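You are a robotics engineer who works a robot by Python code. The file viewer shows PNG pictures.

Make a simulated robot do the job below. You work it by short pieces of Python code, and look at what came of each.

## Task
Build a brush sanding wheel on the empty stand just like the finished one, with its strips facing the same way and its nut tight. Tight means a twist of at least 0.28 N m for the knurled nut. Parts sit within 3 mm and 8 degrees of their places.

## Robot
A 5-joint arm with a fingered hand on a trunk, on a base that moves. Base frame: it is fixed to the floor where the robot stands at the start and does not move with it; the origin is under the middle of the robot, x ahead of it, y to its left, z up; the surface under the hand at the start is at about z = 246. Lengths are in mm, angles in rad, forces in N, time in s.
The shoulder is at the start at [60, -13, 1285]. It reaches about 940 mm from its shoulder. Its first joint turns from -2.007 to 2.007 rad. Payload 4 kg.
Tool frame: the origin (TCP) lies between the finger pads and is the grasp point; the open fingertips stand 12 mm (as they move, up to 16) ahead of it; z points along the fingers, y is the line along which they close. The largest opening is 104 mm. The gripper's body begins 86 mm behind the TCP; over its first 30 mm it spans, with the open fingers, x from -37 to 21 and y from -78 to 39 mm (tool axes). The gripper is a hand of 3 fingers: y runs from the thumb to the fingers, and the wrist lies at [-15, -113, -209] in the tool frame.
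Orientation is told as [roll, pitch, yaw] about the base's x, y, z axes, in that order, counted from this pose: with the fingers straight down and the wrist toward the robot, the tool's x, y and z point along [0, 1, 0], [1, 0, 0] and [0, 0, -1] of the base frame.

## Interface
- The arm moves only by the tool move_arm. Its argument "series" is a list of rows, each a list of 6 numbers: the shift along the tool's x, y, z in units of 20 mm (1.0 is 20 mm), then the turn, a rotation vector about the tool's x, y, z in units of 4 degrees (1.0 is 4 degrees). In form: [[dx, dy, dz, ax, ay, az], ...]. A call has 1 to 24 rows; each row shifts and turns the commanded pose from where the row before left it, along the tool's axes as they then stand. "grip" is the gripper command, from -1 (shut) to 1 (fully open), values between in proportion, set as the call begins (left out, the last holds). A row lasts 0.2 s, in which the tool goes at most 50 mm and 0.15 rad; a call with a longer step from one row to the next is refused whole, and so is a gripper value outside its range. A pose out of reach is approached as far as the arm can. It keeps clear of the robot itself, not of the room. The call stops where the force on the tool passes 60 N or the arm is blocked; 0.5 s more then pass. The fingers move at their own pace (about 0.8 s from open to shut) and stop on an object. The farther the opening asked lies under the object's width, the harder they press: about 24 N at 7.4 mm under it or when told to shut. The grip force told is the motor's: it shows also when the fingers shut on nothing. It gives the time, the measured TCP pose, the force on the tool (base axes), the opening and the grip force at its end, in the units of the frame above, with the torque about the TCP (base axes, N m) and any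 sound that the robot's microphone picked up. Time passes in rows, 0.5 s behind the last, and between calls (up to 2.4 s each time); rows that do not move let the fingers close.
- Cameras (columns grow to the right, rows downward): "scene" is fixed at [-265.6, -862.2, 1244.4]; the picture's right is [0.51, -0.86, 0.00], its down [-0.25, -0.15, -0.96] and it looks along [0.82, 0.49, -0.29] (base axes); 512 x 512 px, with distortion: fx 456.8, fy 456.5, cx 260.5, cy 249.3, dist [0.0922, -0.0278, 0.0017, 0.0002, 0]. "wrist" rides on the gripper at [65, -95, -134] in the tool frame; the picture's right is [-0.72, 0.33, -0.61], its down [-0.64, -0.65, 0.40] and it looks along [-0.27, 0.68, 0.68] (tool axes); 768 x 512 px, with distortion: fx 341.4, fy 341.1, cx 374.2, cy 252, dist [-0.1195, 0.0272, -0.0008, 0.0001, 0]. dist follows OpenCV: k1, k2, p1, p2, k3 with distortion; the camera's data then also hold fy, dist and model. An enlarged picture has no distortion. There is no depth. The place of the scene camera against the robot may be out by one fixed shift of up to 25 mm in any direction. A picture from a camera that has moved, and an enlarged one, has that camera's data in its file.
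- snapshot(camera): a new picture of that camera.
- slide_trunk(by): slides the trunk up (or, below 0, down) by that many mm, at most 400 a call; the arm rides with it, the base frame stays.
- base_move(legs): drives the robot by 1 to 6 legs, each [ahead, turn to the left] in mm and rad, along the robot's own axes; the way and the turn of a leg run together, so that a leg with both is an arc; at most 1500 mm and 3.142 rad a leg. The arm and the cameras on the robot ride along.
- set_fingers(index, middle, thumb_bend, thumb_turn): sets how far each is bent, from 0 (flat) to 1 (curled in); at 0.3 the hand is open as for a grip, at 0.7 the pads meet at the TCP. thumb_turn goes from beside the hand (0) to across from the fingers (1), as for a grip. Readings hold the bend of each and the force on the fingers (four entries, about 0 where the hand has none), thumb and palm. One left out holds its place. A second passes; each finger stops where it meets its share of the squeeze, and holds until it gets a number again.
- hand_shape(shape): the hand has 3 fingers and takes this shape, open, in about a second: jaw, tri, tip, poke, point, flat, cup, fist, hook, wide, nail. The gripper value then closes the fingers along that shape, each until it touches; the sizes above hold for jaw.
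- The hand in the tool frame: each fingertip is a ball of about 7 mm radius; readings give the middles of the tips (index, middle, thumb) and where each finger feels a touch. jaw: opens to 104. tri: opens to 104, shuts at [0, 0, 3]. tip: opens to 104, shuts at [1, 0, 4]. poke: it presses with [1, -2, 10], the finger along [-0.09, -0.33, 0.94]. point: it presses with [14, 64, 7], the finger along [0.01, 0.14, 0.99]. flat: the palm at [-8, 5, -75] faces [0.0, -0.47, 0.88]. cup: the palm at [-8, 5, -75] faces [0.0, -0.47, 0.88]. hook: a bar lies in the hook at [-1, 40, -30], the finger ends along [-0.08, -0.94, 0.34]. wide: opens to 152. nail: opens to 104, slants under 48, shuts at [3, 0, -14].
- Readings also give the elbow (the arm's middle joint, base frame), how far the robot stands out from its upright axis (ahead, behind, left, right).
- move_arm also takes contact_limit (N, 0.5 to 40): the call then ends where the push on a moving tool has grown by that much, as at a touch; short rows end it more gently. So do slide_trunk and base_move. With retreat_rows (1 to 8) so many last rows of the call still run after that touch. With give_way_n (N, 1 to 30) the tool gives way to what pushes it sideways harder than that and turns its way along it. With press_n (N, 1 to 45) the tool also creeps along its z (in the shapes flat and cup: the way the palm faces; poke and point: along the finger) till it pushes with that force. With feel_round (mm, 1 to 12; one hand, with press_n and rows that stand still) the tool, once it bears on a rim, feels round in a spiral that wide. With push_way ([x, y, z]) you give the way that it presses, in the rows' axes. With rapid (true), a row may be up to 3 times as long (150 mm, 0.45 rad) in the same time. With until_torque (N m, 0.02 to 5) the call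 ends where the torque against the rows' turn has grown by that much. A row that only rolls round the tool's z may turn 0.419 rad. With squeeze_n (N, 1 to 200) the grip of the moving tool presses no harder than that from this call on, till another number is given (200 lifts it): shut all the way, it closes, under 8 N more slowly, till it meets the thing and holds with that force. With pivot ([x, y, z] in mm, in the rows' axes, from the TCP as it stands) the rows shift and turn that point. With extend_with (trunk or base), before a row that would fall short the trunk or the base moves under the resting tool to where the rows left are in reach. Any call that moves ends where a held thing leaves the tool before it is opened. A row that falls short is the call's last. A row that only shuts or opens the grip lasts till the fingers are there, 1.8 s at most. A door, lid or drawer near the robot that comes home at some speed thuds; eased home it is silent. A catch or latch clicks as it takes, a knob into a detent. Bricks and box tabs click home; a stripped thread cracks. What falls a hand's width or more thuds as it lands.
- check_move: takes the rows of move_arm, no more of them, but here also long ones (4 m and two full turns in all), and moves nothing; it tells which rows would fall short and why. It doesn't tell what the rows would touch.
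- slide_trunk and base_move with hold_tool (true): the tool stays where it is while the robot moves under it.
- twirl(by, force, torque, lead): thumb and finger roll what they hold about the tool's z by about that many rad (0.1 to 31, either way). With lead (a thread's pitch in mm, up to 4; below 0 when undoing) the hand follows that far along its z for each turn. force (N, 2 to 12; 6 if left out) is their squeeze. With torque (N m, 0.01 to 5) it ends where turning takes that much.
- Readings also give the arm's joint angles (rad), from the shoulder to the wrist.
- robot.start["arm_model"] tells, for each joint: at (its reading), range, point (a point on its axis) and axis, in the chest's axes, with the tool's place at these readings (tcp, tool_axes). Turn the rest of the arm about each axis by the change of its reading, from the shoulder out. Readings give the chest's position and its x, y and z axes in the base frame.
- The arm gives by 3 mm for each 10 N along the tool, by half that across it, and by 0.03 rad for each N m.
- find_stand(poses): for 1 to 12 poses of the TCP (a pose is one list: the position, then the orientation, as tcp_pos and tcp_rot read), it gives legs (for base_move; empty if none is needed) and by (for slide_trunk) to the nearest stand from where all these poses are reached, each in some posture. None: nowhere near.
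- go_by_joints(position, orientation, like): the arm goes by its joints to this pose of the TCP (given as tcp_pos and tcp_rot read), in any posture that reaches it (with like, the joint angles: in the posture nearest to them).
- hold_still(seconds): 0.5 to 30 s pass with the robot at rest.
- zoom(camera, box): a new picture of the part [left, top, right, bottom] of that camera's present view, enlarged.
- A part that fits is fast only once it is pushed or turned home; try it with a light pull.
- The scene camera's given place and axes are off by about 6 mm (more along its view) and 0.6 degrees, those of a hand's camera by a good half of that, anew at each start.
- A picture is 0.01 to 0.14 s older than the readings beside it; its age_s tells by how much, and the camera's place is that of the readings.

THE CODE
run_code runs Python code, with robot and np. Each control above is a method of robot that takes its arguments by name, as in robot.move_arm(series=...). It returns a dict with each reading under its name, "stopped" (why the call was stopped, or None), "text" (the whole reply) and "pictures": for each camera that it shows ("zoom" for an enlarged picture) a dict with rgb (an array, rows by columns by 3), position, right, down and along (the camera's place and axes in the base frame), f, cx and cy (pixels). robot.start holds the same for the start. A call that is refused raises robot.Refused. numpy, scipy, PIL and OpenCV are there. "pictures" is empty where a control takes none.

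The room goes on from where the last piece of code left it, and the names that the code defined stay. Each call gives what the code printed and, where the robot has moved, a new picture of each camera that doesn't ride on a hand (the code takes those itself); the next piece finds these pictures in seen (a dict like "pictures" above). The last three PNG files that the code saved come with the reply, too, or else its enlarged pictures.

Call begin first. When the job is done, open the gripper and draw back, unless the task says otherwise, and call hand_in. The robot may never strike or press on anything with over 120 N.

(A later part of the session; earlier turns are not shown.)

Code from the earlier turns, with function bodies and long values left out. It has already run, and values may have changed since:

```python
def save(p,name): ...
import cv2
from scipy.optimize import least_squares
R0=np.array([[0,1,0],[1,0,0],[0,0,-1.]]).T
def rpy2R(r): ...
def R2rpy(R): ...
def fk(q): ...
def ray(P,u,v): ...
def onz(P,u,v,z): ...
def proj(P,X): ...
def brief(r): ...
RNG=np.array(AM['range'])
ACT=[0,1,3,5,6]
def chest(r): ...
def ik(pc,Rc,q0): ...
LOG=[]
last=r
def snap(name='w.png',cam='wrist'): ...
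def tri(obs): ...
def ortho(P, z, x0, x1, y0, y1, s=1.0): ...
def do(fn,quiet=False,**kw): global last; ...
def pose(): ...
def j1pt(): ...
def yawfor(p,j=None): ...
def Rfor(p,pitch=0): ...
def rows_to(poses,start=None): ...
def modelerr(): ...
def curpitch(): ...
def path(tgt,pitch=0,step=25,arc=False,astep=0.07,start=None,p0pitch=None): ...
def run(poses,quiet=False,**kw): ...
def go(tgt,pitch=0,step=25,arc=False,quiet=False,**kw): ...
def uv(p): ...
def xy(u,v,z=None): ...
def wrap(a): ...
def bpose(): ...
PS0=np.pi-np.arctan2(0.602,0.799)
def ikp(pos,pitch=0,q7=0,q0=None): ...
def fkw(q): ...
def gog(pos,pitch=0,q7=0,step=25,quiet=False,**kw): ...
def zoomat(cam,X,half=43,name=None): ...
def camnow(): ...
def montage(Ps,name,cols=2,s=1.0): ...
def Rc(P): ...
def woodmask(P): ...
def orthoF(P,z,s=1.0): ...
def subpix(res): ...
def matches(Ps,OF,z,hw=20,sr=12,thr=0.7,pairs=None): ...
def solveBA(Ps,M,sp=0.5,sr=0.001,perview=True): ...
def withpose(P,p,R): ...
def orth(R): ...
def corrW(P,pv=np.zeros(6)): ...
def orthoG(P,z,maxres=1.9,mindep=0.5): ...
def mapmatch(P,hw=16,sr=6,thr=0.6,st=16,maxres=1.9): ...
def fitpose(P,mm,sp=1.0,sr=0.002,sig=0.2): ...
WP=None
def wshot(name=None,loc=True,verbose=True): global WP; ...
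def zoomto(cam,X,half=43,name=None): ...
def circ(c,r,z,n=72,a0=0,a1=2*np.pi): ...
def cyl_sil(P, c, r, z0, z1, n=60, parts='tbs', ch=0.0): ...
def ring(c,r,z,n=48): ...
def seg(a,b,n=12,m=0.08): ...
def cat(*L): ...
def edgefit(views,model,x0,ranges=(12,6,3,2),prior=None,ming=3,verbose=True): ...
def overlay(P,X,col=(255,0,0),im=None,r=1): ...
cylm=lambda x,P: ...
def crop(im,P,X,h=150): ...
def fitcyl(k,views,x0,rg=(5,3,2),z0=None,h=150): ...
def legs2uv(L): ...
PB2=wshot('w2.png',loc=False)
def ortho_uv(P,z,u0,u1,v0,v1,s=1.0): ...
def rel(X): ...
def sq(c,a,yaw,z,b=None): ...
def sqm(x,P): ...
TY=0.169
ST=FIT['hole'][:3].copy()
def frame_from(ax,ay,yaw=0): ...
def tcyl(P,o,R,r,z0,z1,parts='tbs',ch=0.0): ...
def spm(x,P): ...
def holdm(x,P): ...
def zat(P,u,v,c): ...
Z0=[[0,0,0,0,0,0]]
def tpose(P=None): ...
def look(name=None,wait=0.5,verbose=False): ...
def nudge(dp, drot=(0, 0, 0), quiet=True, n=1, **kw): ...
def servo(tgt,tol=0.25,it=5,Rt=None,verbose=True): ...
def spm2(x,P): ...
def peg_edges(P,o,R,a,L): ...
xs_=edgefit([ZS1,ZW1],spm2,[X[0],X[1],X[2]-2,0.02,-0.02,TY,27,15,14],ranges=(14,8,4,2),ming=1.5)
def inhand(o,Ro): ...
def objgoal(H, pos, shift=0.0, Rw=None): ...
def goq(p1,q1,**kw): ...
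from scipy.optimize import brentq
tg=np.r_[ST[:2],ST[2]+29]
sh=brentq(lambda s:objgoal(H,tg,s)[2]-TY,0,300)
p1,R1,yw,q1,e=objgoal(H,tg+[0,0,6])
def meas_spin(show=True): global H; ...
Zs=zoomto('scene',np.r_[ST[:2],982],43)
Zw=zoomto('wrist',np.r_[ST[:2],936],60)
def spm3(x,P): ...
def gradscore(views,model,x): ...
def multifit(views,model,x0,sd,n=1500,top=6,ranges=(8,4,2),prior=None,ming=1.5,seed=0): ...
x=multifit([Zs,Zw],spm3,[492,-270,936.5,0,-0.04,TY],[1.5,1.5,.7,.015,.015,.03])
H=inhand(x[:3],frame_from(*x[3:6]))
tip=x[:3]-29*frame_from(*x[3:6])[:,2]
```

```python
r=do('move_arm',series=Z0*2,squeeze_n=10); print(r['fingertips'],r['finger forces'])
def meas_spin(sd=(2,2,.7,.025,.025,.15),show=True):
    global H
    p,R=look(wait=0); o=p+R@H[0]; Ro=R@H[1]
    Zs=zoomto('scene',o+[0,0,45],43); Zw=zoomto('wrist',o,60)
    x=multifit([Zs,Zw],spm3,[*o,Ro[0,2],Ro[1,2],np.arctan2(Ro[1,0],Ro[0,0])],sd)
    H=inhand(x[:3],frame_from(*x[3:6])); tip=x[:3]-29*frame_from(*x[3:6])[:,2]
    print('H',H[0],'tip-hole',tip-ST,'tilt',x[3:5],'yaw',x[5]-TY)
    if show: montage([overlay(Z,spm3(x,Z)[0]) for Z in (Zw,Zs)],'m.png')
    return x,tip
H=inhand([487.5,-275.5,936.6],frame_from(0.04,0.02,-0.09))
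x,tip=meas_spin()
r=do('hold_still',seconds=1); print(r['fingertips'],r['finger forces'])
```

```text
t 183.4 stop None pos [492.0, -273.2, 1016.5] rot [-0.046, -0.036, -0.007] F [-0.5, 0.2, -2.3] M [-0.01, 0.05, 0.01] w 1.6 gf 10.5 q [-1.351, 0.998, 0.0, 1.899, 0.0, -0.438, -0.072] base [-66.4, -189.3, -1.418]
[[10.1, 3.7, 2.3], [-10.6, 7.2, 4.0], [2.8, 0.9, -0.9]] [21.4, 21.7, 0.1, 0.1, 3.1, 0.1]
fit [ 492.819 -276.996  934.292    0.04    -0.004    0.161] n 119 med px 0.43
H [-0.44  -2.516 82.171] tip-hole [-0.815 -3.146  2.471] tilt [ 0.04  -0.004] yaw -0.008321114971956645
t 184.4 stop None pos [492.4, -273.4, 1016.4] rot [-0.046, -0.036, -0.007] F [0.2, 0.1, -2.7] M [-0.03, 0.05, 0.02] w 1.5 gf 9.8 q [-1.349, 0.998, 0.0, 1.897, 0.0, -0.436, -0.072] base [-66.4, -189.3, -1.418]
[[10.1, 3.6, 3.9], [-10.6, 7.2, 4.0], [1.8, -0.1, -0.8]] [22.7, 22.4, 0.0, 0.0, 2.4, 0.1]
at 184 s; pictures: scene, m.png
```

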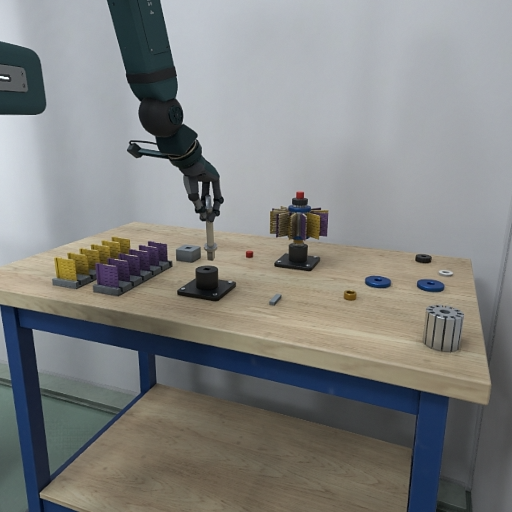

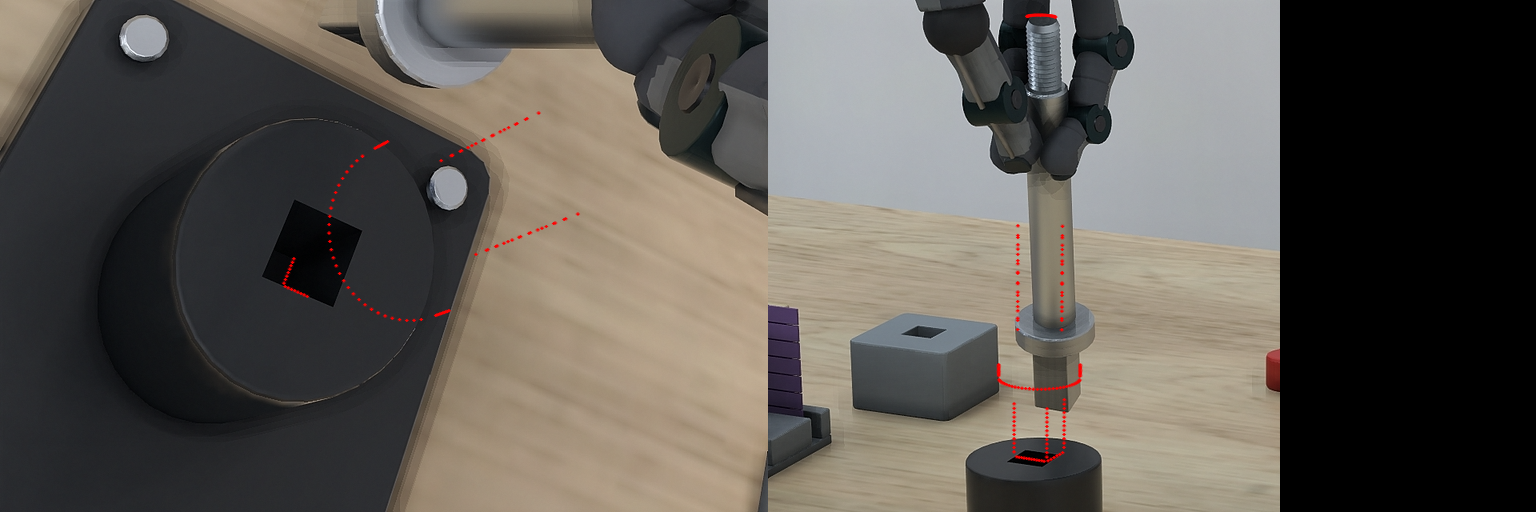

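```python
p,R=look('w.png',wait=0)
Zs=zoomto('scene',np.r_[ST[:2]+[10,3],982],43,'z1.png'); Zw=zoomto('wrist',np.r_[ST[:2]+[25,10],955],75,'z2.png')
print(last['text'])
```

```text
time_s: 184.4
tcp_pos: [492.4, -273.4, 1016.4]
tcp_rot: [-0.046, -0.036, -0.007]
contact_force: [0.2, 0.1, -2.7]
mean force: [-0.02, -0.01, -2.69]
moment: [-0.03, 0.05, 0.02]
gripper_width: 1.5
gripper_force: 9.8
shape: tri
bend: [0.7, 0.7, 0.73, 1.0]
finger forces: [22.7, 22.4, 0.0, 0.0, 2.4, 0.1]
fingertips: [[10.1, 3.6, 3.9], [-10.6, 7.2, 4.0], [1.8, -0.1, -0.8]]
touch: [[7.4, 12.2, -10.6], [-7.2, 16.1, -2.5], [3.3, 5.7, -1.1]]
joint angles: [-1.349, 0.998, 0.0, 1.897, 0.0, -0.436, -0.072]
elbow: [249.2, -269.3, 1558.1]
trunk travel left (down, up): [-918.0, 72.0]
robot x, y, heading: [-66.4, -189.3, -1.418]
stands out: [286.0, 286.0, 584.0, 326.0]
chest position: [-65.3, -190.3, 1404.6]
chest axes: [[0.1537, -0.9881, 0.0], [0.9881, 0.1537, -0.0004], [0.0005, 0.0, 1.0]]
at 184 s; pictures: w.png, z1.png, z2.png
```

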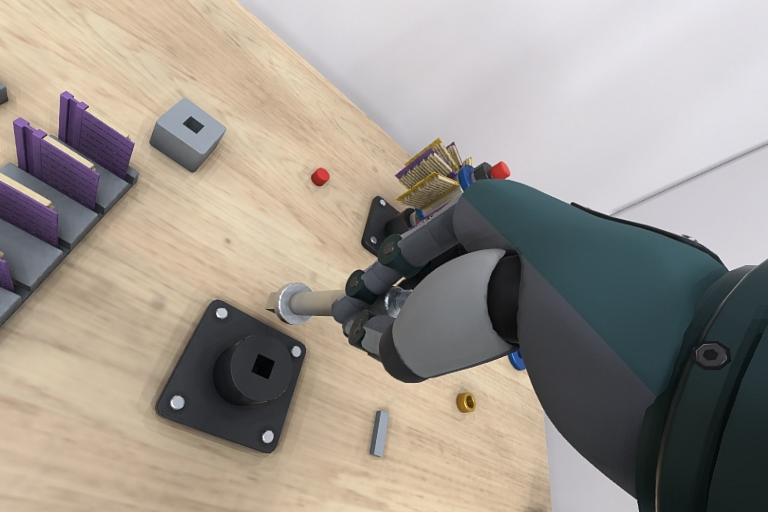

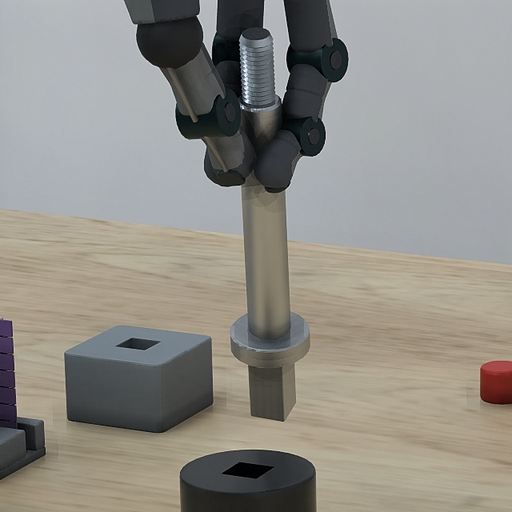

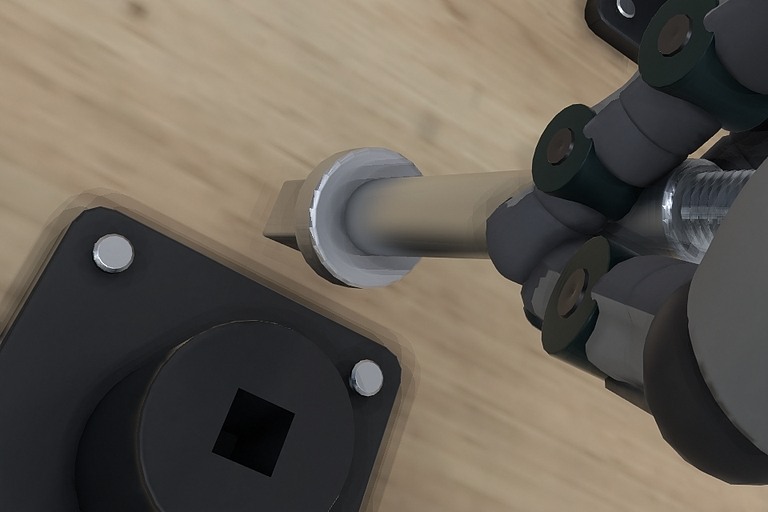

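```python
def spm4(x,P):
    o=x[:3];R=frame_from(x[3],x[4],x[5]); wrist=P['rgb'].shape[1]>600
    L=[tcyl(P,o,R,7.95,12,42 if wrist else 62,'s'),tcyl(P,o,R,7.95,15,38 if wrist else 58,'s'),tcyl(P,o,R,14.75,0,6,'bs'),peg_edges(P,o,R,13.45,29)]
    if not wrist: L.append(tcyl(P,o,R,5.0,0,132,'t'))
    return cat(*L)
A_,e=tri([(Zs,269,341),(Zw,365,218)]);print(A_,e)
B_,e=tri([(Zs,260,104),(Zw,722,210)]);print(B_,e)
d=(B_-A_)/(B_-A_)[2]; print(d)
def meas_spin(sd=(1,1,.7,.015,.015,.1),show=True,wait=0):
    global H
    p,R=look(wait=wait); o=p+R@H[0]; Ro=R@H[1]
    Zs=zoomto('scene',o+Ro[:,2]*45,43); Zw=zoomto('wrist',o,60)
    xv=Ro[:,0]-Ro[:,2]*Ro[2,0]/Ro[2,2]
    x=multifit([Zs,Zw],spm4,[*o,Ro[0,2]/Ro[2,2],Ro[1,2]/Ro[2,2],np.arctan2(xv[1],xv[0])],sd,n=800)
    H=inhand(x[:3],frame_from(*x[3:6])); tip=x[:3]-29*frame_from(*x[3:6])[:,2]
    print('H',H[0],H[1][:,2],'tip-hole',tip-ST,'tilt',x[3:5],'yaw',x[5]-TY)
    if show: montage([overlay(Z,spm4(x,Z)[0]) for Z in (Zw,Zs)],'m.png')
    return x,tip
H=inhand(A_-3*d,frame_from(d[0],d[1],0.3))
x,tip=meas_spin(sd=(1,1,.7,.015,.015,.25))
x,tip=meas_spin(wait=1.5); print(last['finger forces'])
```

```text
[ 527.42  -258.784  941.521] [0.47, 0.47]
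[ 503.046 -276.696 1039.772] [1.88, 1.88]
[-0.248 -0.182  1.   ]
fit [ 528.406 -258.128  938.93    -0.26    -0.169    0.309] n 277 med px 0.25
H [18.67  32.711 77.737] [-0.208 -0.213 -0.955] tip-hole [43.11  20.298  8.387] tilt [-0.26  -0.169] yaw 0.13967668061418534
fit [ 528.39  -258.143  938.934   -0.259   -0.169    0.309] n 278 med px 0.25
H [18.673 32.681 77.734] [-0.208 -0.213 -0.955] tip-hole [43.089 20.279  8.389] tilt [-0.259 -0.169] yaw 0.13974033874250644
[22.6, 22.5, 0.0, 0.0, 2.4, 0.1]
at 186 s; pictures: scene, m.png
```

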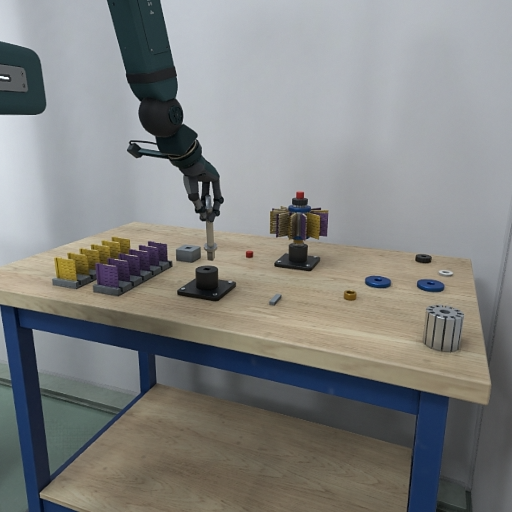

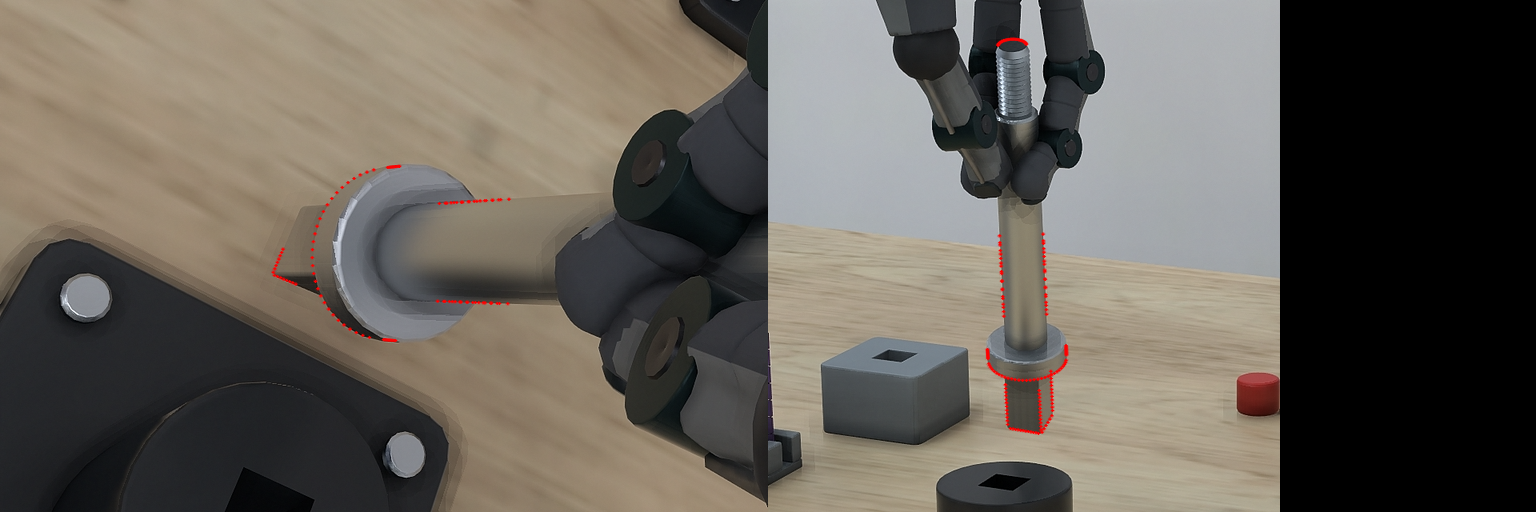

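```python
for s in (-400,-300,-200,-100,0,80):
    p1,R1,yw,q1,e=objgoal(H,tg,s); print(s,p1,R2rpy(R1),round(yw-TY,3),q1[ACT],round(e,2))
```

```text
-400 [ 477.541 -272.037 1016.888] [-0.215  0.214 -0.225] -0.074 [-0.809  1.43   0.747  0.492 -0.475] 0.0
-300 [ 477.445 -273.648 1016.888] [-0.215  0.214 -0.118] 0.033 [-0.916  1.21   1.225  0.234 -0.475] 0.0
-200 [ 477.558 -275.573 1016.888] [-0.215  0.214  0.01 ] 0.161 [-1.044  1.091  1.506  0.072 -0.475] 0.0
-100 [ 478.003 -277.79  1016.888] [-0.215  0.214  0.161] 0.312 [-1.194  1.02   1.691 -0.041 -0.475] 0.0
0 [ 478.9   -280.187 1016.888] [-0.215  0.214  0.331] 0.482 [-1.365  0.98   1.801 -0.112 -0.475] 0.0
80 [ 479.983 -282.094 1016.889] [-0.215  0.214  0.477] 0.628 [-1.51   0.967  1.838 -0.137 -0.475] 0.0
at 186 s; pictures: none, as the robot has not moved
```

```python
P0c=corrW(LOG[0])
print('drum',[uv(onz(P0c,*t,0)).round() for t in [(48,235),(30,262),(0,282)]],[uv(onz(PB2,*t,0)).round() for t in [(75,430),(65,395),(30,381),(50,470)]])
print('cable',[uv(onz(P0c,*t,0)).round() for t in [(150,215),(45,345),(0,345)]],[uv(onz(PB2,*t,0)).round() for t in [(118,385),(65,500),(112,465),(90,490)]])
montage([ortho_uv(P0c,0,-500,700,-300,1100,0.5),ortho_uv(PB2,0,-500,700,-300,1100,0.5)],'m.png')
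```

```text
drum [array([479., 492.]), array([384., 474.]), array([301., 490.])] [array([222., 580.]), array([317., 467.]), array([438., 479.]), array([216., 776.])]
cable [array([718., 304.]), array([204., 300.]), array([163., 383.])] [array([183., 333.]), array([109., 875.]), array([ 39., 653.]), array([ 54., 795.])]
at 186 s; pictures: m.png
```

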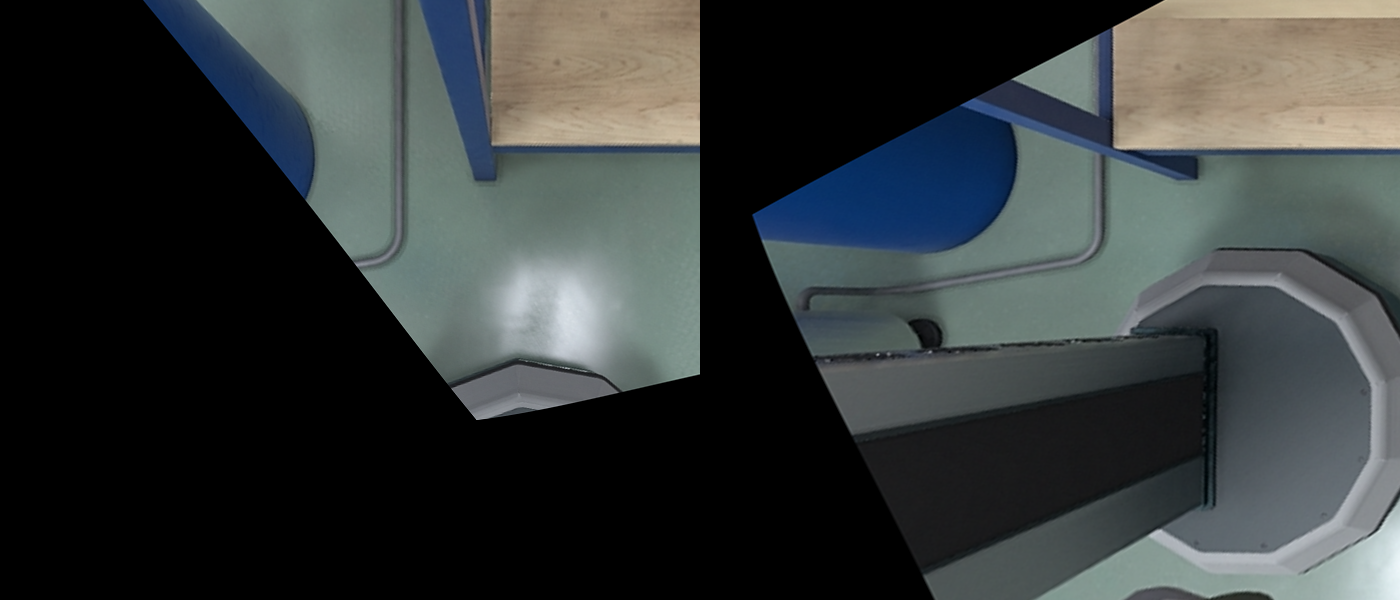

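```python
nudge([0,0,40],n=6)
p1,R1,yw,q1,e=objgoal(H,tg+[0,0,50]); goq(p1,q1,step=3); print(last['finger forces'])
sh=brentq(lambda s:objgoal(H,tg,s)[2]-TY,-400,0); print(sh)
r=do('base_move',legs=[[float(sh),0]]); print(last['finger forces'])
p1,R1,yw,q1,e=objgoal(H,tg+[0,0,50]); print(yw-TY); goq(p1,q1,step=15)
p1,R1,yw,q1,e=objgoal(H,tg+[0,0,7]); goq(p1,q1,step=8)
x,tip=meas_spin(wait=0.5)
```

```text
t 189.3 stop None pos [479.7, -281.2, 1065.5] rot [-0.214, 0.217, 0.332] F [-0.4, -0.1, -3.1] M [-0.05, 0.04, -0.01] w 1.3 gf 10.2 q [-1.363, 0.855, 0.0, 1.852, 0.0, -0.037, -0.476] base [-66.4, -189.3, -1.418]
[21.6, 21.4, 0.0, 0.1, 2.3, 0.0]
-328.92966885995935
t 191.3 stop None pos [428.7, 48.1, 1066.8] rot [-0.217, 0.215, 0.329] F [0.3, 0.1, -2.6] M [-0.07, 0.05, -0.02] w 1.3 gf 9.7 q [-1.361, 0.853, 0.0, 1.854, 0.0, -0.038, -0.476] base [-115.4, 140.7, -1.417]
[21.5, 21.3, 0.0, 0.0, 2.1, 0.0]
-0.008776348284644991
t 196.3 stop None pos [476.4, -275.0, 1064.3] rot [-0.213, 0.218, -0.16] F [0.9, 1.0, -2.1] M [-0.01, 0.06, 0.0] w 1.8 gf 9.6 q [-0.876, 1.155, 0.0, 1.168, 0.0, 0.349, -0.473] base [-115.4, 140.7, -1.417]
t 198.2 stop None pos [477.2, -273.3, 1024.6] rot [-0.213, 0.216, -0.16] F [-0.7, 0.5, -1.6] M [-0.01, 0.05, 0.0] w 1.8 gf 9.6 q [-0.878, 1.246, 0.0, 1.114, 0.0, 0.311, -0.473] base [-115.4, 140.7, -1.417]
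zoom pose differs [0.1 0.  0. ]
fit [ 492.104 -271.994  937.87     0.026   -0.058    0.078] n 136 med px 0.46
H [20.995 32.895 79.467] [-0.26  -0.179 -0.949] tip-hole [-1.14   3.43   6.086] tilt [ 0.026 -0.058] yaw -0.09050499200418284
at 200 s; pictures: scene, m.png
```

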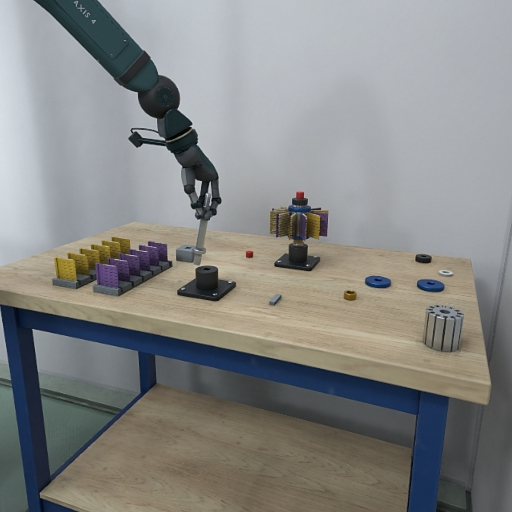

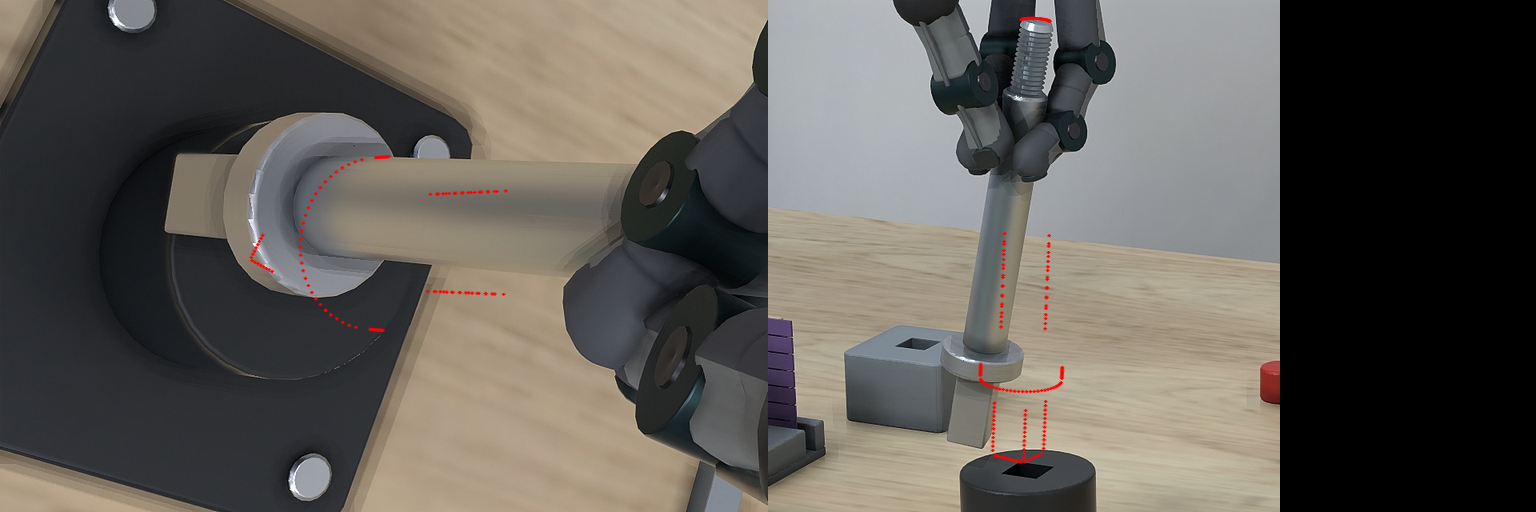

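```python
p,R=look(wait=0); print(last['text'])
Zs=zoomto('scene',np.r_[ST[:2]+[0,10],982],43,'z1.png'); Zw=zoomto('wrist',np.r_[ST[:2]+[0,10],945],65,'z2.png')
```

```text
time_s: 198.8
tcp_pos: [477.3, -273.4, 1024.6]
tcp_rot: [-0.213, 0.218, -0.16]
contact_force: [0.8, 0.6, -2.1]
mean force: [-0.08, 0.0, -2.15]
moment: [-0.02, 0.03, -0.02]
gripper_width: 1.8
gripper_force: 10.0
shape: tri
bend: [0.72, 0.67, 0.73, 1.0]
finger forces: [10.4, 13.4, 0.1, 0.0, 0.0, 0.0]
fingertips: [[8.5, 0.8, 1.2], [-10.6, 9.7, 4.9], [0.0, 0.5, -0.7]]
touch: [[5.4, 11.2, -10.2], [-6.1, 17.4, -2.1], -]
joint angles: [-0.878, 1.246, 0.0, 1.114, 0.0, 0.311, -0.473]
elbow: [178.5, -91.6, 1476.9]
trunk travel left (down, up): [-918.0, 72.0]
robot x, y, heading: [-115.4, 140.7, -1.417]
stands out: [527.0, 286.0, 587.0, 326.0]
chest position: [-116.8, 139.5, 1404.4]
chest axes: [[0.1527, -0.9883, -0.0002], [0.9883, 0.1527, -0.0005], [0.0005, -0.0001, 1.0]]
at 200 s; pictures: z1.png, z2.png
```

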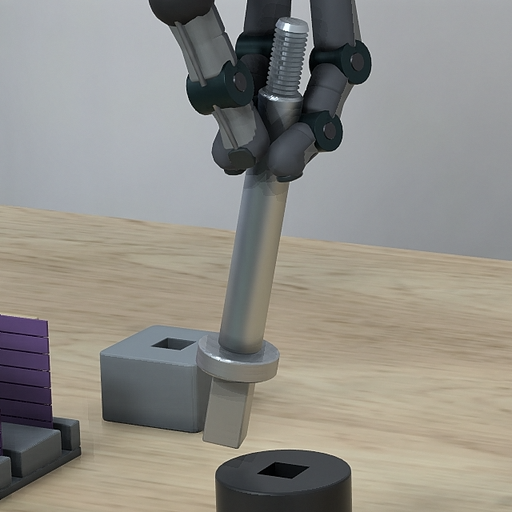

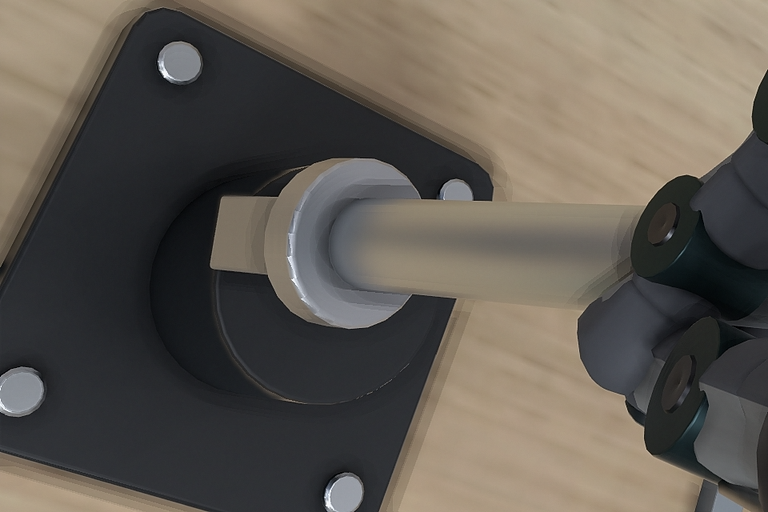

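```python
A_,e=tri([(Zs,238,358),(Zw,352,242)]);print(A_,e)
o_,d_=ray(Zs,292,24)
def topf(t): return np.linalg.norm(o_+d_*t-A_)-128
t0=(A_-o_)@d_
def spm5(x,P):
    o=x[:3];R=frame_from(x[3],x[4],x[5]); wrist=P['rgb'].shape[1]>600
    L=[tcyl(P,o,R,7.95,12,42 if wrist else 62,'s'),tcyl(P,o,R,7.95,15,38 if wrist else 58,'s'),tcyl(P,o,R,14.75,0,6,'bs')]
    if not wrist: L.append(tcyl(P,o,R,5.0,0,132,'t'))
    return cat(*L)
x=multifit([Zs,Zw],spm5,[A_[0],A_[1],A_[2]-3,0.0,-0.2,0],[1,1,1,.05,.05,0],prior=[99,99,99,9,9,.1])
R_=frame_from(*x[3:6]); o=x[:3]
def onplane(P,u,v,o,n):
    c,d=ray(P,u,v); return c+d*((o-c)@n)/(d@n)
a=onplane(Zw,219,196,o-29*R_[:,2],R_[:,2]);b_=onplane(Zw,210,267,o-29*R_[:,2],R_[:,2]); dd=R_.T@(a-b_); print(dd,np.arctan2(dd[1],dd[0]))
x[5]=np.arctan2(dd[1],dd[0])
montage([overlay(Z,spm4(x,Z)[0]) for Z in (Zw,Zs)],'m.png')
H=inhand(x[:3],frame_from(*x[3:6])); print(H)
for s in (-100,0,100,200,300,400,440):
    p1,R1,yw,q1,e=objgoal(H,tg,s); print(s,p1,R2rpy(R1),round(yw-TY,3),q1[ACT],round(e,2))
```

```text
[ 490.044 -256.515  943.746] [0.26, 0.26]
fit [ 489.876 -255.344  940.364    0.038   -0.2      0.   ] n 210 med px 0.25
[11.829  6.377  0.   ] 0.4944768748889764
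(array([36.397, 27.664, 74.673]), array([[ 0.535,  0.75 , -0.389],
       [ 0.769, -0.623, -0.144],
       [-0.35 , -0.222, -0.91 ]]))
-100 [ 476.799 -276.838 1017.925] [-0.404  0.144 -0.064] 0.448 [-0.784  1.426  0.797  0.297 -0.732] 0.0
0 [ 477.194 -278.413 1017.925] [-0.404  0.144  0.038] 0.55 [-0.886  1.215  1.265  0.04  -0.732] 0.0
100 [ 477.876 -280.234 1017.925] [-0.404  0.144  0.16 ] 0.671 [-1.007  1.099  1.551 -0.129 -0.732] 0.0
200 [ 478.957 -282.259 1017.925] [-0.404  0.144  0.303] 0.815 [-1.151  1.027  1.746 -0.253 -0.733] 0.0
300 [ 480.537 -284.361 1017.925] [-0.404  0.144  0.468] 0.98 [-1.315  0.986  1.871 -0.337 -0.733] 0.0
400 [ 482.632 -286.328 1017.925] [-0.404  0.144  0.648] 1.16 [-1.495  0.968  1.93  -0.379 -0.733] 0.0
440 [ 483.591 -287.023 1017.925] [-0.404  0.144  0.722] 1.234 [-1.569  0.967  1.936 -0.383 -0.733] 0.0
at 200 s; pictures: m.png
```

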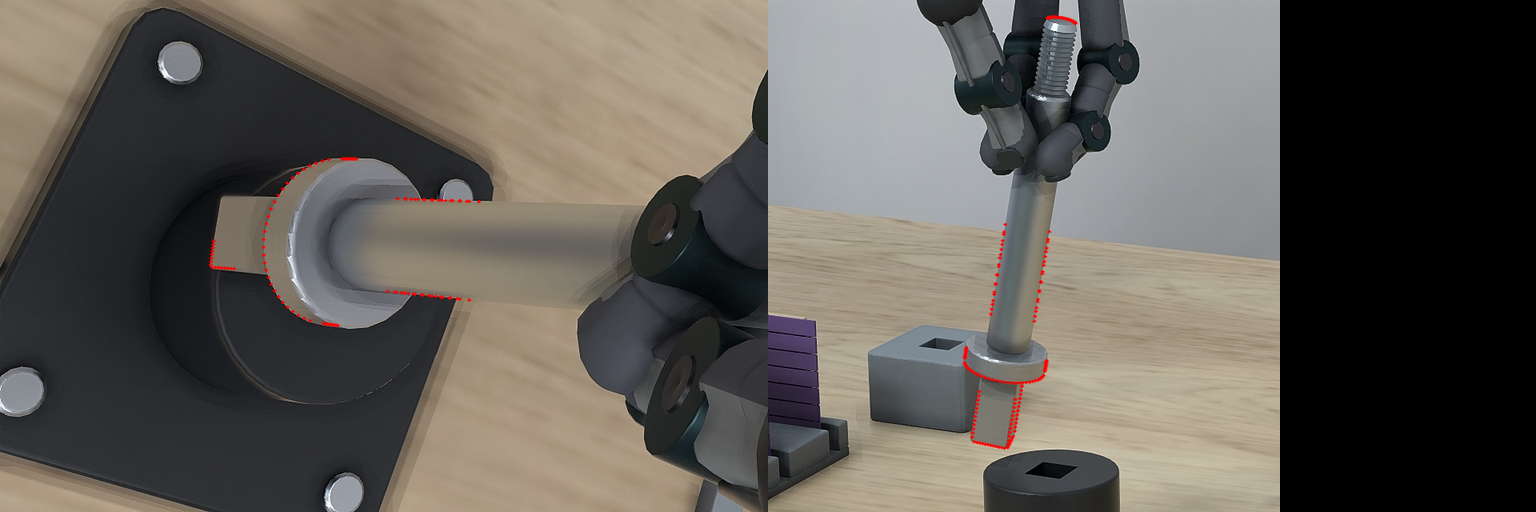

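```python
r=do('move_arm',series=Z0*3,grip=-0.875,squeeze_n=200); print(r['fingertips'],r['finger forces'],r.get('touch'),r.get('sound'))
p,R=look(wait=0.5); print(last['text'])
Zs=zoomto('scene',np.r_[ST[:2]+[0,10],982],43,'z1.png'); Zw=zoomto('wrist',np.r_[ST[:2]+[0,5],945],65,'z2.png')
```

```text
t 201.0 stop None pos [477.2, -273.4, 1024.6] rot [-0.213, 0.218, -0.16] F [-1.5, 0.3, -1.5] M [0.02, 0.06, -0.01] w 6.6 gf 0.1 q [-0.878, 1.246, 0.0, 1.114, 0.0, 0.312, -0.473] base [-115.4, 140.7, -1.417]
[[8.3, 8.9, 3.5], [-8.7, 16.2, 6.6], [0.2, -10.6, 2.1]] [22.9, 23.4, 0.0, 0.0, 0.0, 0.1] [[7.5, 18.7, -8.1], [-5.9, 24.8, -1.7], None] None
time_s: 201.7
tcp_pos: [477.2, -273.3, 1024.6]
tcp_rot: [-0.213, 0.218, -0.16]
contact_force: [-0.2, -0.1, -2.4]
mean force: [-0.4, 0.07, -2.5]
moment: [0.03, 0.03, 0.03]
gripper_width: 4.7
gripper_force: 0.1
shape: tri
bend: [0.67, 0.66, 0.68, 1.0]
finger forces: [26.5, 25.1, 0.0, 0.0, 0.0, 0.0]
fingertips: [[8.7, 9.4, 4.7], [-9.8, 12.6, 4.7], [0.2, -10.6, 2.1]]
touch: [[6.8, 17.8, -5.8], [-7.1, 22.0, -3.2], -]
joint angles: [-0.878, 1.246, 0.0, 1.114, 0.0, 0.312, -0.471]
elbow: [178.5, -91.6, 1476.9]
trunk travel left (down, up): [-918.0, 72.0]
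robot x, y, heading: [-115.4, 140.7, -1.417]
stands out: [529.0, 286.0, 587.0, 326.0]
chest position: [-116.8, 139.5, 1404.4]
chest axes: [[0.1527, -0.9883, -0.0002], [0.9883, 0.1527, -0.0004], [0.0005, -0.0001, 1.0]]
at 202 s; pictures: scene, z1.png, z2.png
```

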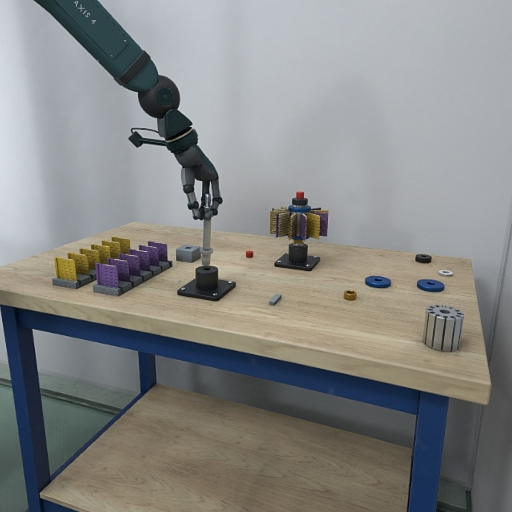

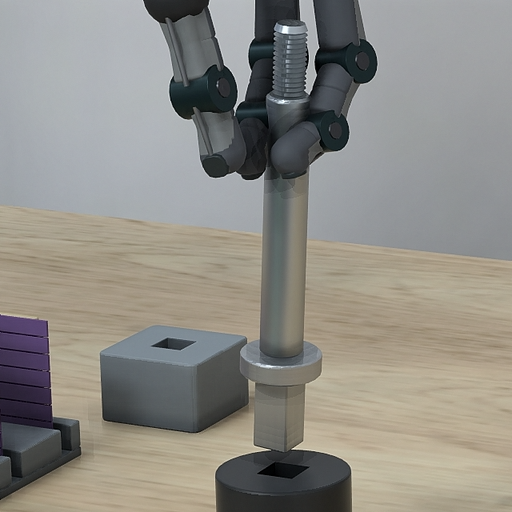

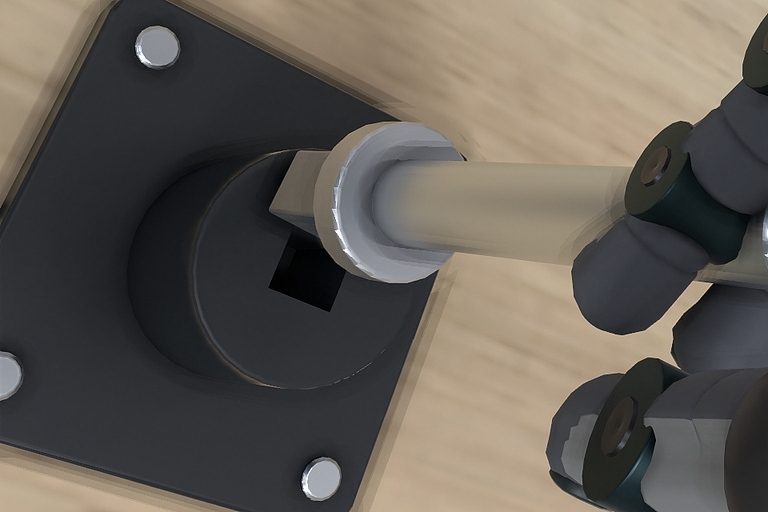

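```python
A_,e=tri([(Zs,281,362),(Zw,398,203)]);print(A_,e)
H=inhand(A_-[0,0,3],frame_from(-0.05,-0.05,0.15))
x,tip=meas_spin(sd=(1.5,1.5,1,.03,.03,.1),wait=1); print(last['fingertips'],last['finger forces'])
x,tip=meas_spin(wait=2); print(last['fingertips'],last['finger forces'])
for s in (-50,0,50,100):
    p1,R1,yw,q1,e=objgoal(H,tg,s); print(s,p1,R2rpy(R1),round(yw-TY,3),q1[ACT],round(e,2))
```

```text
[ 501.92  -266.946  940.886] [0.18, 0.18]
zoom pose differs [-0.2  0.1 -0.4]
fit [ 504.84  -267.181  937.495    0.009   -0.013    0.08 ] n 99 med px 0.54
H [26.148 43.827 76.429] [-0.218 -0.202 -0.955] tip-hole [12.086  6.94   5.655] tilt [ 0.009 -0.013] yaw -0.08858139584290521
[[11.8, 27.5, 6.5], [-10.0, -3.9, -3.3], [1.1, -11.7, 3.4]] [6.1, 5.1, 0.0, 0.0, 0.0, 0.1]
fit [ 505.022 -267.096  937.121    0.025   -0.004    0.098] n 103 med px 0.54
H [26.168 44.353 76.342] [-0.207 -0.188 -0.96 ] tip-hole [11.813  6.757  5.287] tilt [ 0.025 -0.004] yaw -0.07075076648521444
[[9.3, 9.5, 4.3], [-8.7, 10.0, 4.0], [-0.1, -12.5, 3.0]] [0.0, 0.0, 0.0, 0.0, 0.0, 0.0]
-50 [ 462.558 -275.954 1018.901] [-0.213  0.189 -0.246] -0.159 [-0.808  1.322  0.975  0.35  -0.452] 0.0
0 [ 462.713 -277.505 1018.901] [-0.213  0.189 -0.194] -0.107 [-0.86   1.224  1.19   0.232 -0.452] 0.0
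50 [ 462.976 -279.194 1018.901] [-0.213  0.189 -0.137] -0.05 [-0.917  1.152  1.358  0.137 -0.452] 0.0
100 [ 463.374 -281.02  1018.901] [-0.213  0.189 -0.075] 0.012 [-0.98   1.095  1.494  0.057 -0.452] 0.0
at 211 s; pictures: scene, m.png
```

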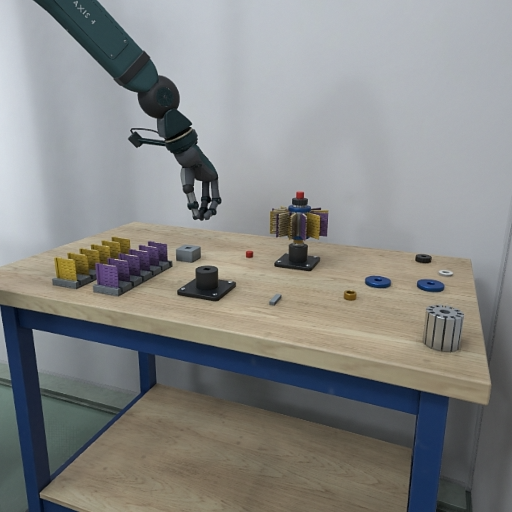

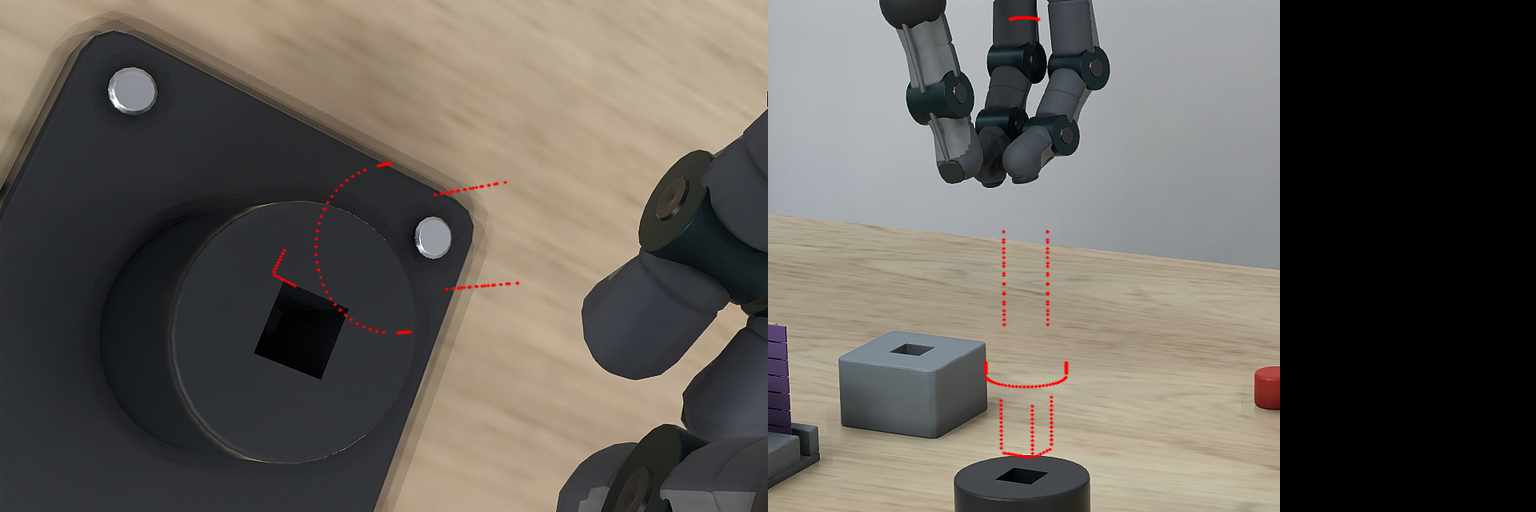

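```python
print(last['text'])
save(WP,'w.png')
ims=[robot.zoom(camera='scene',box=b)['pictures']['zoom'] for b in ([0,180,256,436],[256,180,512,436],[0,256,256,512],[256,256,512,512])]
montage(ims,'m.png',2)
```

```text
time_s: 210.2
tcp_pos: [477.1, -271.2, 1024.5]
tcp_rot: [-0.213, 0.216, -0.16]
contact_force: [0.0, -1.6, 0.7]
mean force: [0.02, -0.01, -0.07]
moment: [-0.02, 0.01, 0.01]
gripper_width: 5.2
gripper_force: 0.0
shape: tri
bend: [0.67, 0.68, 0.68, 1.0]
finger forces: [0.0, 0.0, 0.0, 0.0, 0.0, 0.0]
fingertips: [[9.3, 9.5, 4.3], [-8.7, 10.0, 4.0], [-0.1, -12.5, 3.0]]
joint angles: [-0.88, 1.246, 0.0, 1.114, 0.0, 0.311, -0.469]
elbow: [178.5, -91.6, 1476.9]
trunk travel left (down, up): [-918.0, 72.0]
robot x, y, heading: [-115.4, 140.7, -1.417]
stands out: [525.0, 286.0, 587.0, 326.0]
chest position: [-117.1, 139.7, 1404.4]
chest axes: [[0.1527, -0.9883, 0.0], [0.9883, 0.1527, -0.0003], [0.0003, 0.0, 1.0]]
at 211 s; pictures: w.png, m.png
```

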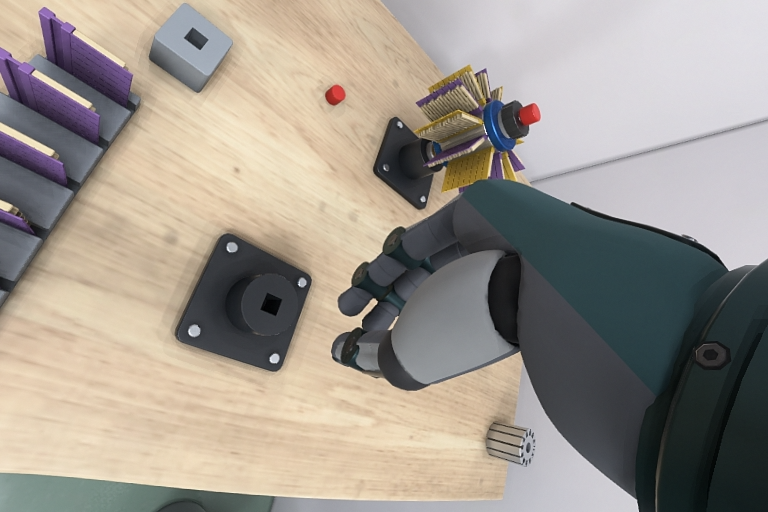

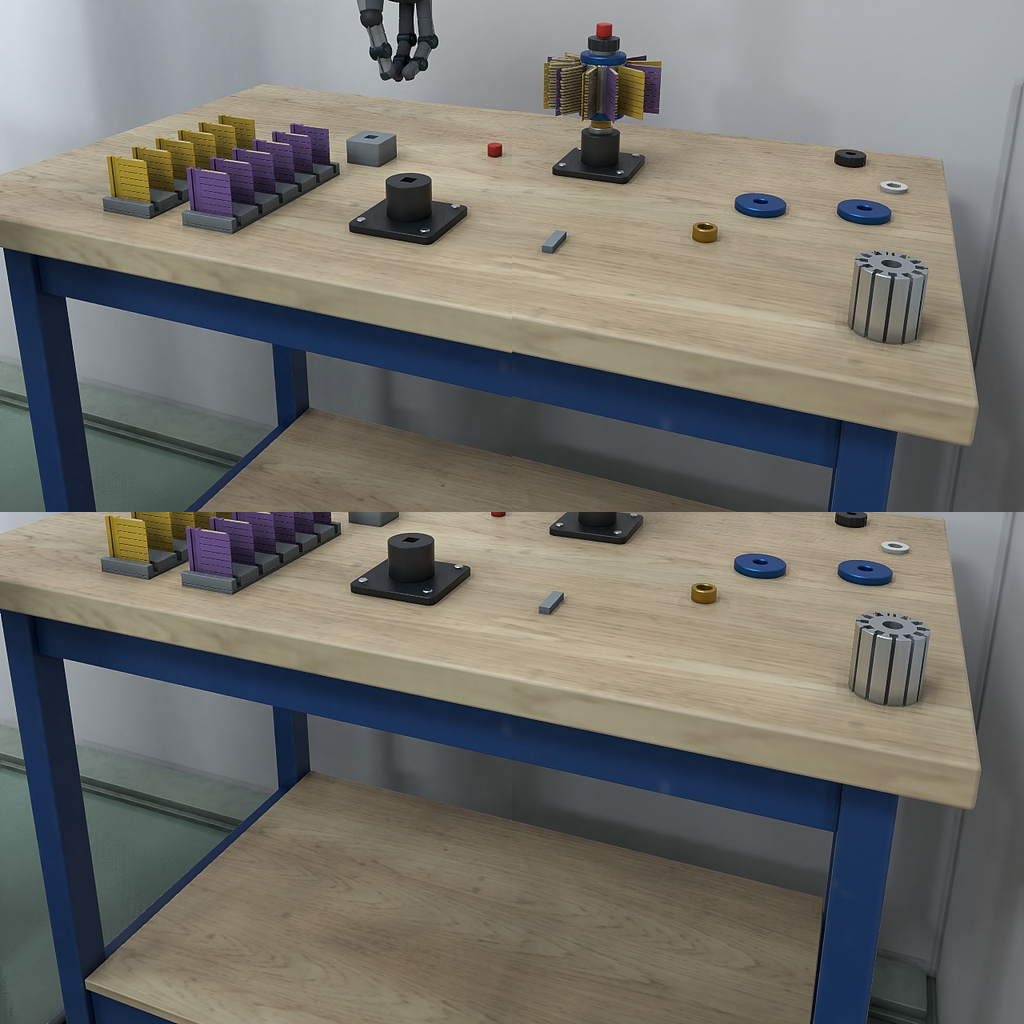

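```python
HIST=[]
def do(fn,quiet=False,**kw):
    global last
    r=getattr(robot,fn)(**kw)
    if 'tcp_pos' in r: last=r
    HIST.append((fn,r['text']))
    known={'stopped','time_s','tcp_pos','tcp_rot','contact_force','mean force','moment','gripper_width','gripper_force','shape','bend','finger forces','fingertips','touch','joint angles','elbow','trunk travel left (down, up)','robot x, y, heading','stands out','chest position','chest axes','pictures','text',"joints allow a turn about the tool's z of"}
    ex={k:v for k,v in r.items() if k not in known}
    if ex: print('EXTRA',fn,ex)
    if not quiet: brief(r)
    elif r.get('stopped'): print('STOP',fn,r['stopped'])
    return r
r=gog(xy(400,-300,1100),0.2,0,grip=1.0,quiet=True)
r=gog(xy(120,-350,1090),0.5,0); do('hold_still',quiet=True,seconds=0.5)
PF1=wshot('w1.png',loc=False)
r=gog(xy(-50,-400,1090),0.4,0.5); do('hold_still',quiet=True,seconds=0.5)
PF2=wshot('w2.png',loc=False)
```

```text
t 215.4 stop None pos [177.0, -325.5, 1088.9] rot [0.001, 0.499, -0.99] F [-0.6, -0.6, 0.4] M [0.0, 0.02, 0.02] w 103.1 gf 0.1 q [-0.428, 0.824, 0.0, 1.756, 0.0, 0.414, 0.002] base [-115.4, 140.7, -1.417]
t 218.8 stop None pos [17.1, -401.8, 1090.7] rot [0.127, 0.424, -1.809] F [0.6, 0.4, -0.2] M [-0.01, 0.04, -0.01] w 103.1 gf 0.0 q [-0.038, 0.775, 0.0, 1.883, 0.0, 0.236, 0.494] base [-115.4, 140.7, -1.417]
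at 219 s; pictures: scene, w1.png, w2.png
```

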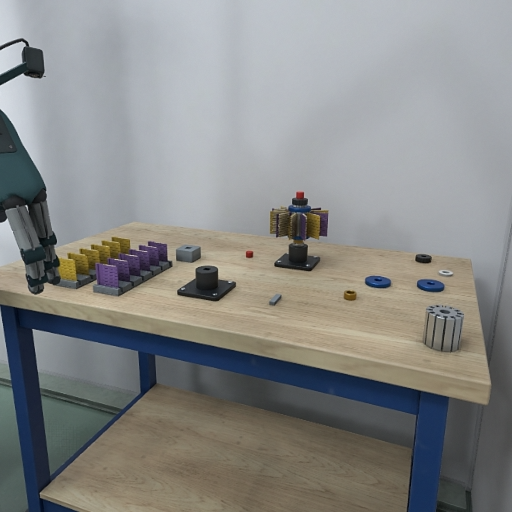

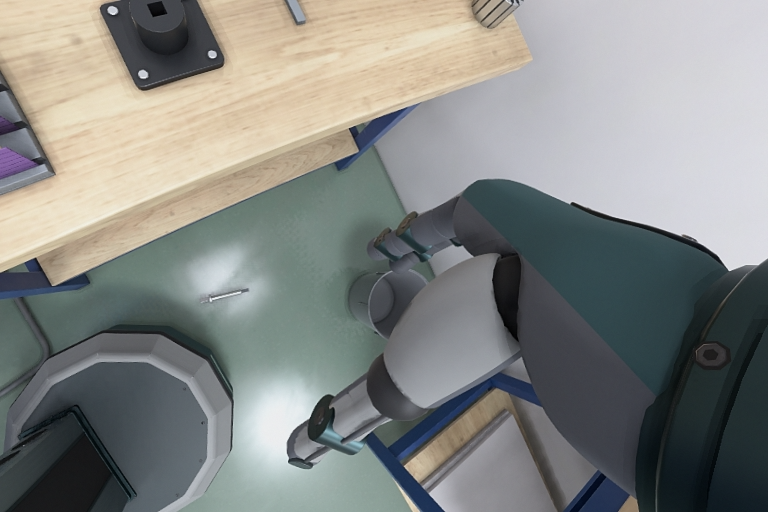

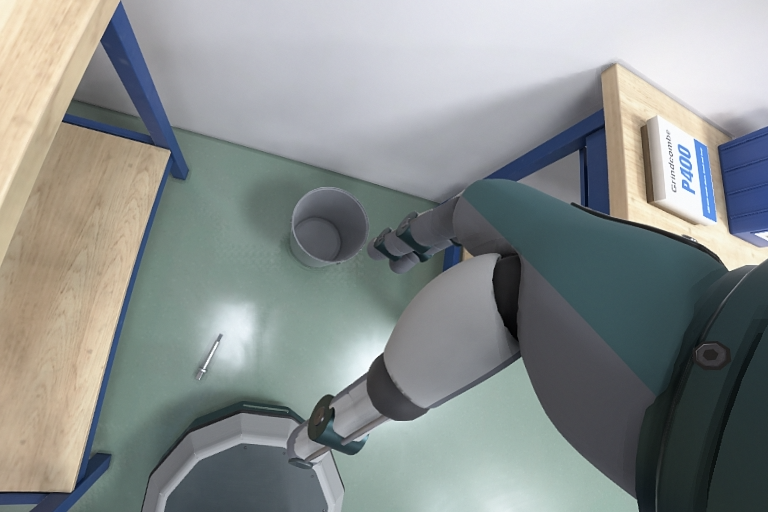

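```python
for a,b in [((201,302),(197,379)),((248,290),(221,334))]:
    X,e=tri([(PF1,*a),(PF2,*b)]); print(uv(X),X[2],e,uv(onz(PF1,*a,10)),uv(onz(PF2,*b,10)))
Xc=onz(PF2,209,357,10)
Z=zoomto('wrist',Xc,43,'z1.png')
print(uv(bpose()))
for zc in (-500,-550,-600,-650):
  print(zc,[ (x_,round(np.linalg.norm(ik(np.array([x_,15,zc]),R0,[0,1.5,0,1.2,0,-.3,0])[1]))) for x_ in (400,500,600,700)])
```

```text
[ 127.889 -167.209] 55.822335359365916 [0.44, 0.44] [ 125.981 -161.287] [ 132.91  -158.964]
[  89.05  -314.604] 10.781176273731294 [0.65, 0.65] [  88.714 -314.015] [  89.386 -315.146]
[-90.091 158.105]
-500 [(400, 0), (500, 0), (600, 0), (700, 0)]
-550 [(400, 0), (500, 0), (600, 0), (700, 0)]
-600 [(400, 0), (500, 0), (600, 0), (700, 0)]
-650 [(400, 0), (500, 0), (600, 0), (700, 0)]
at 219 s; pictures: z1.png
```

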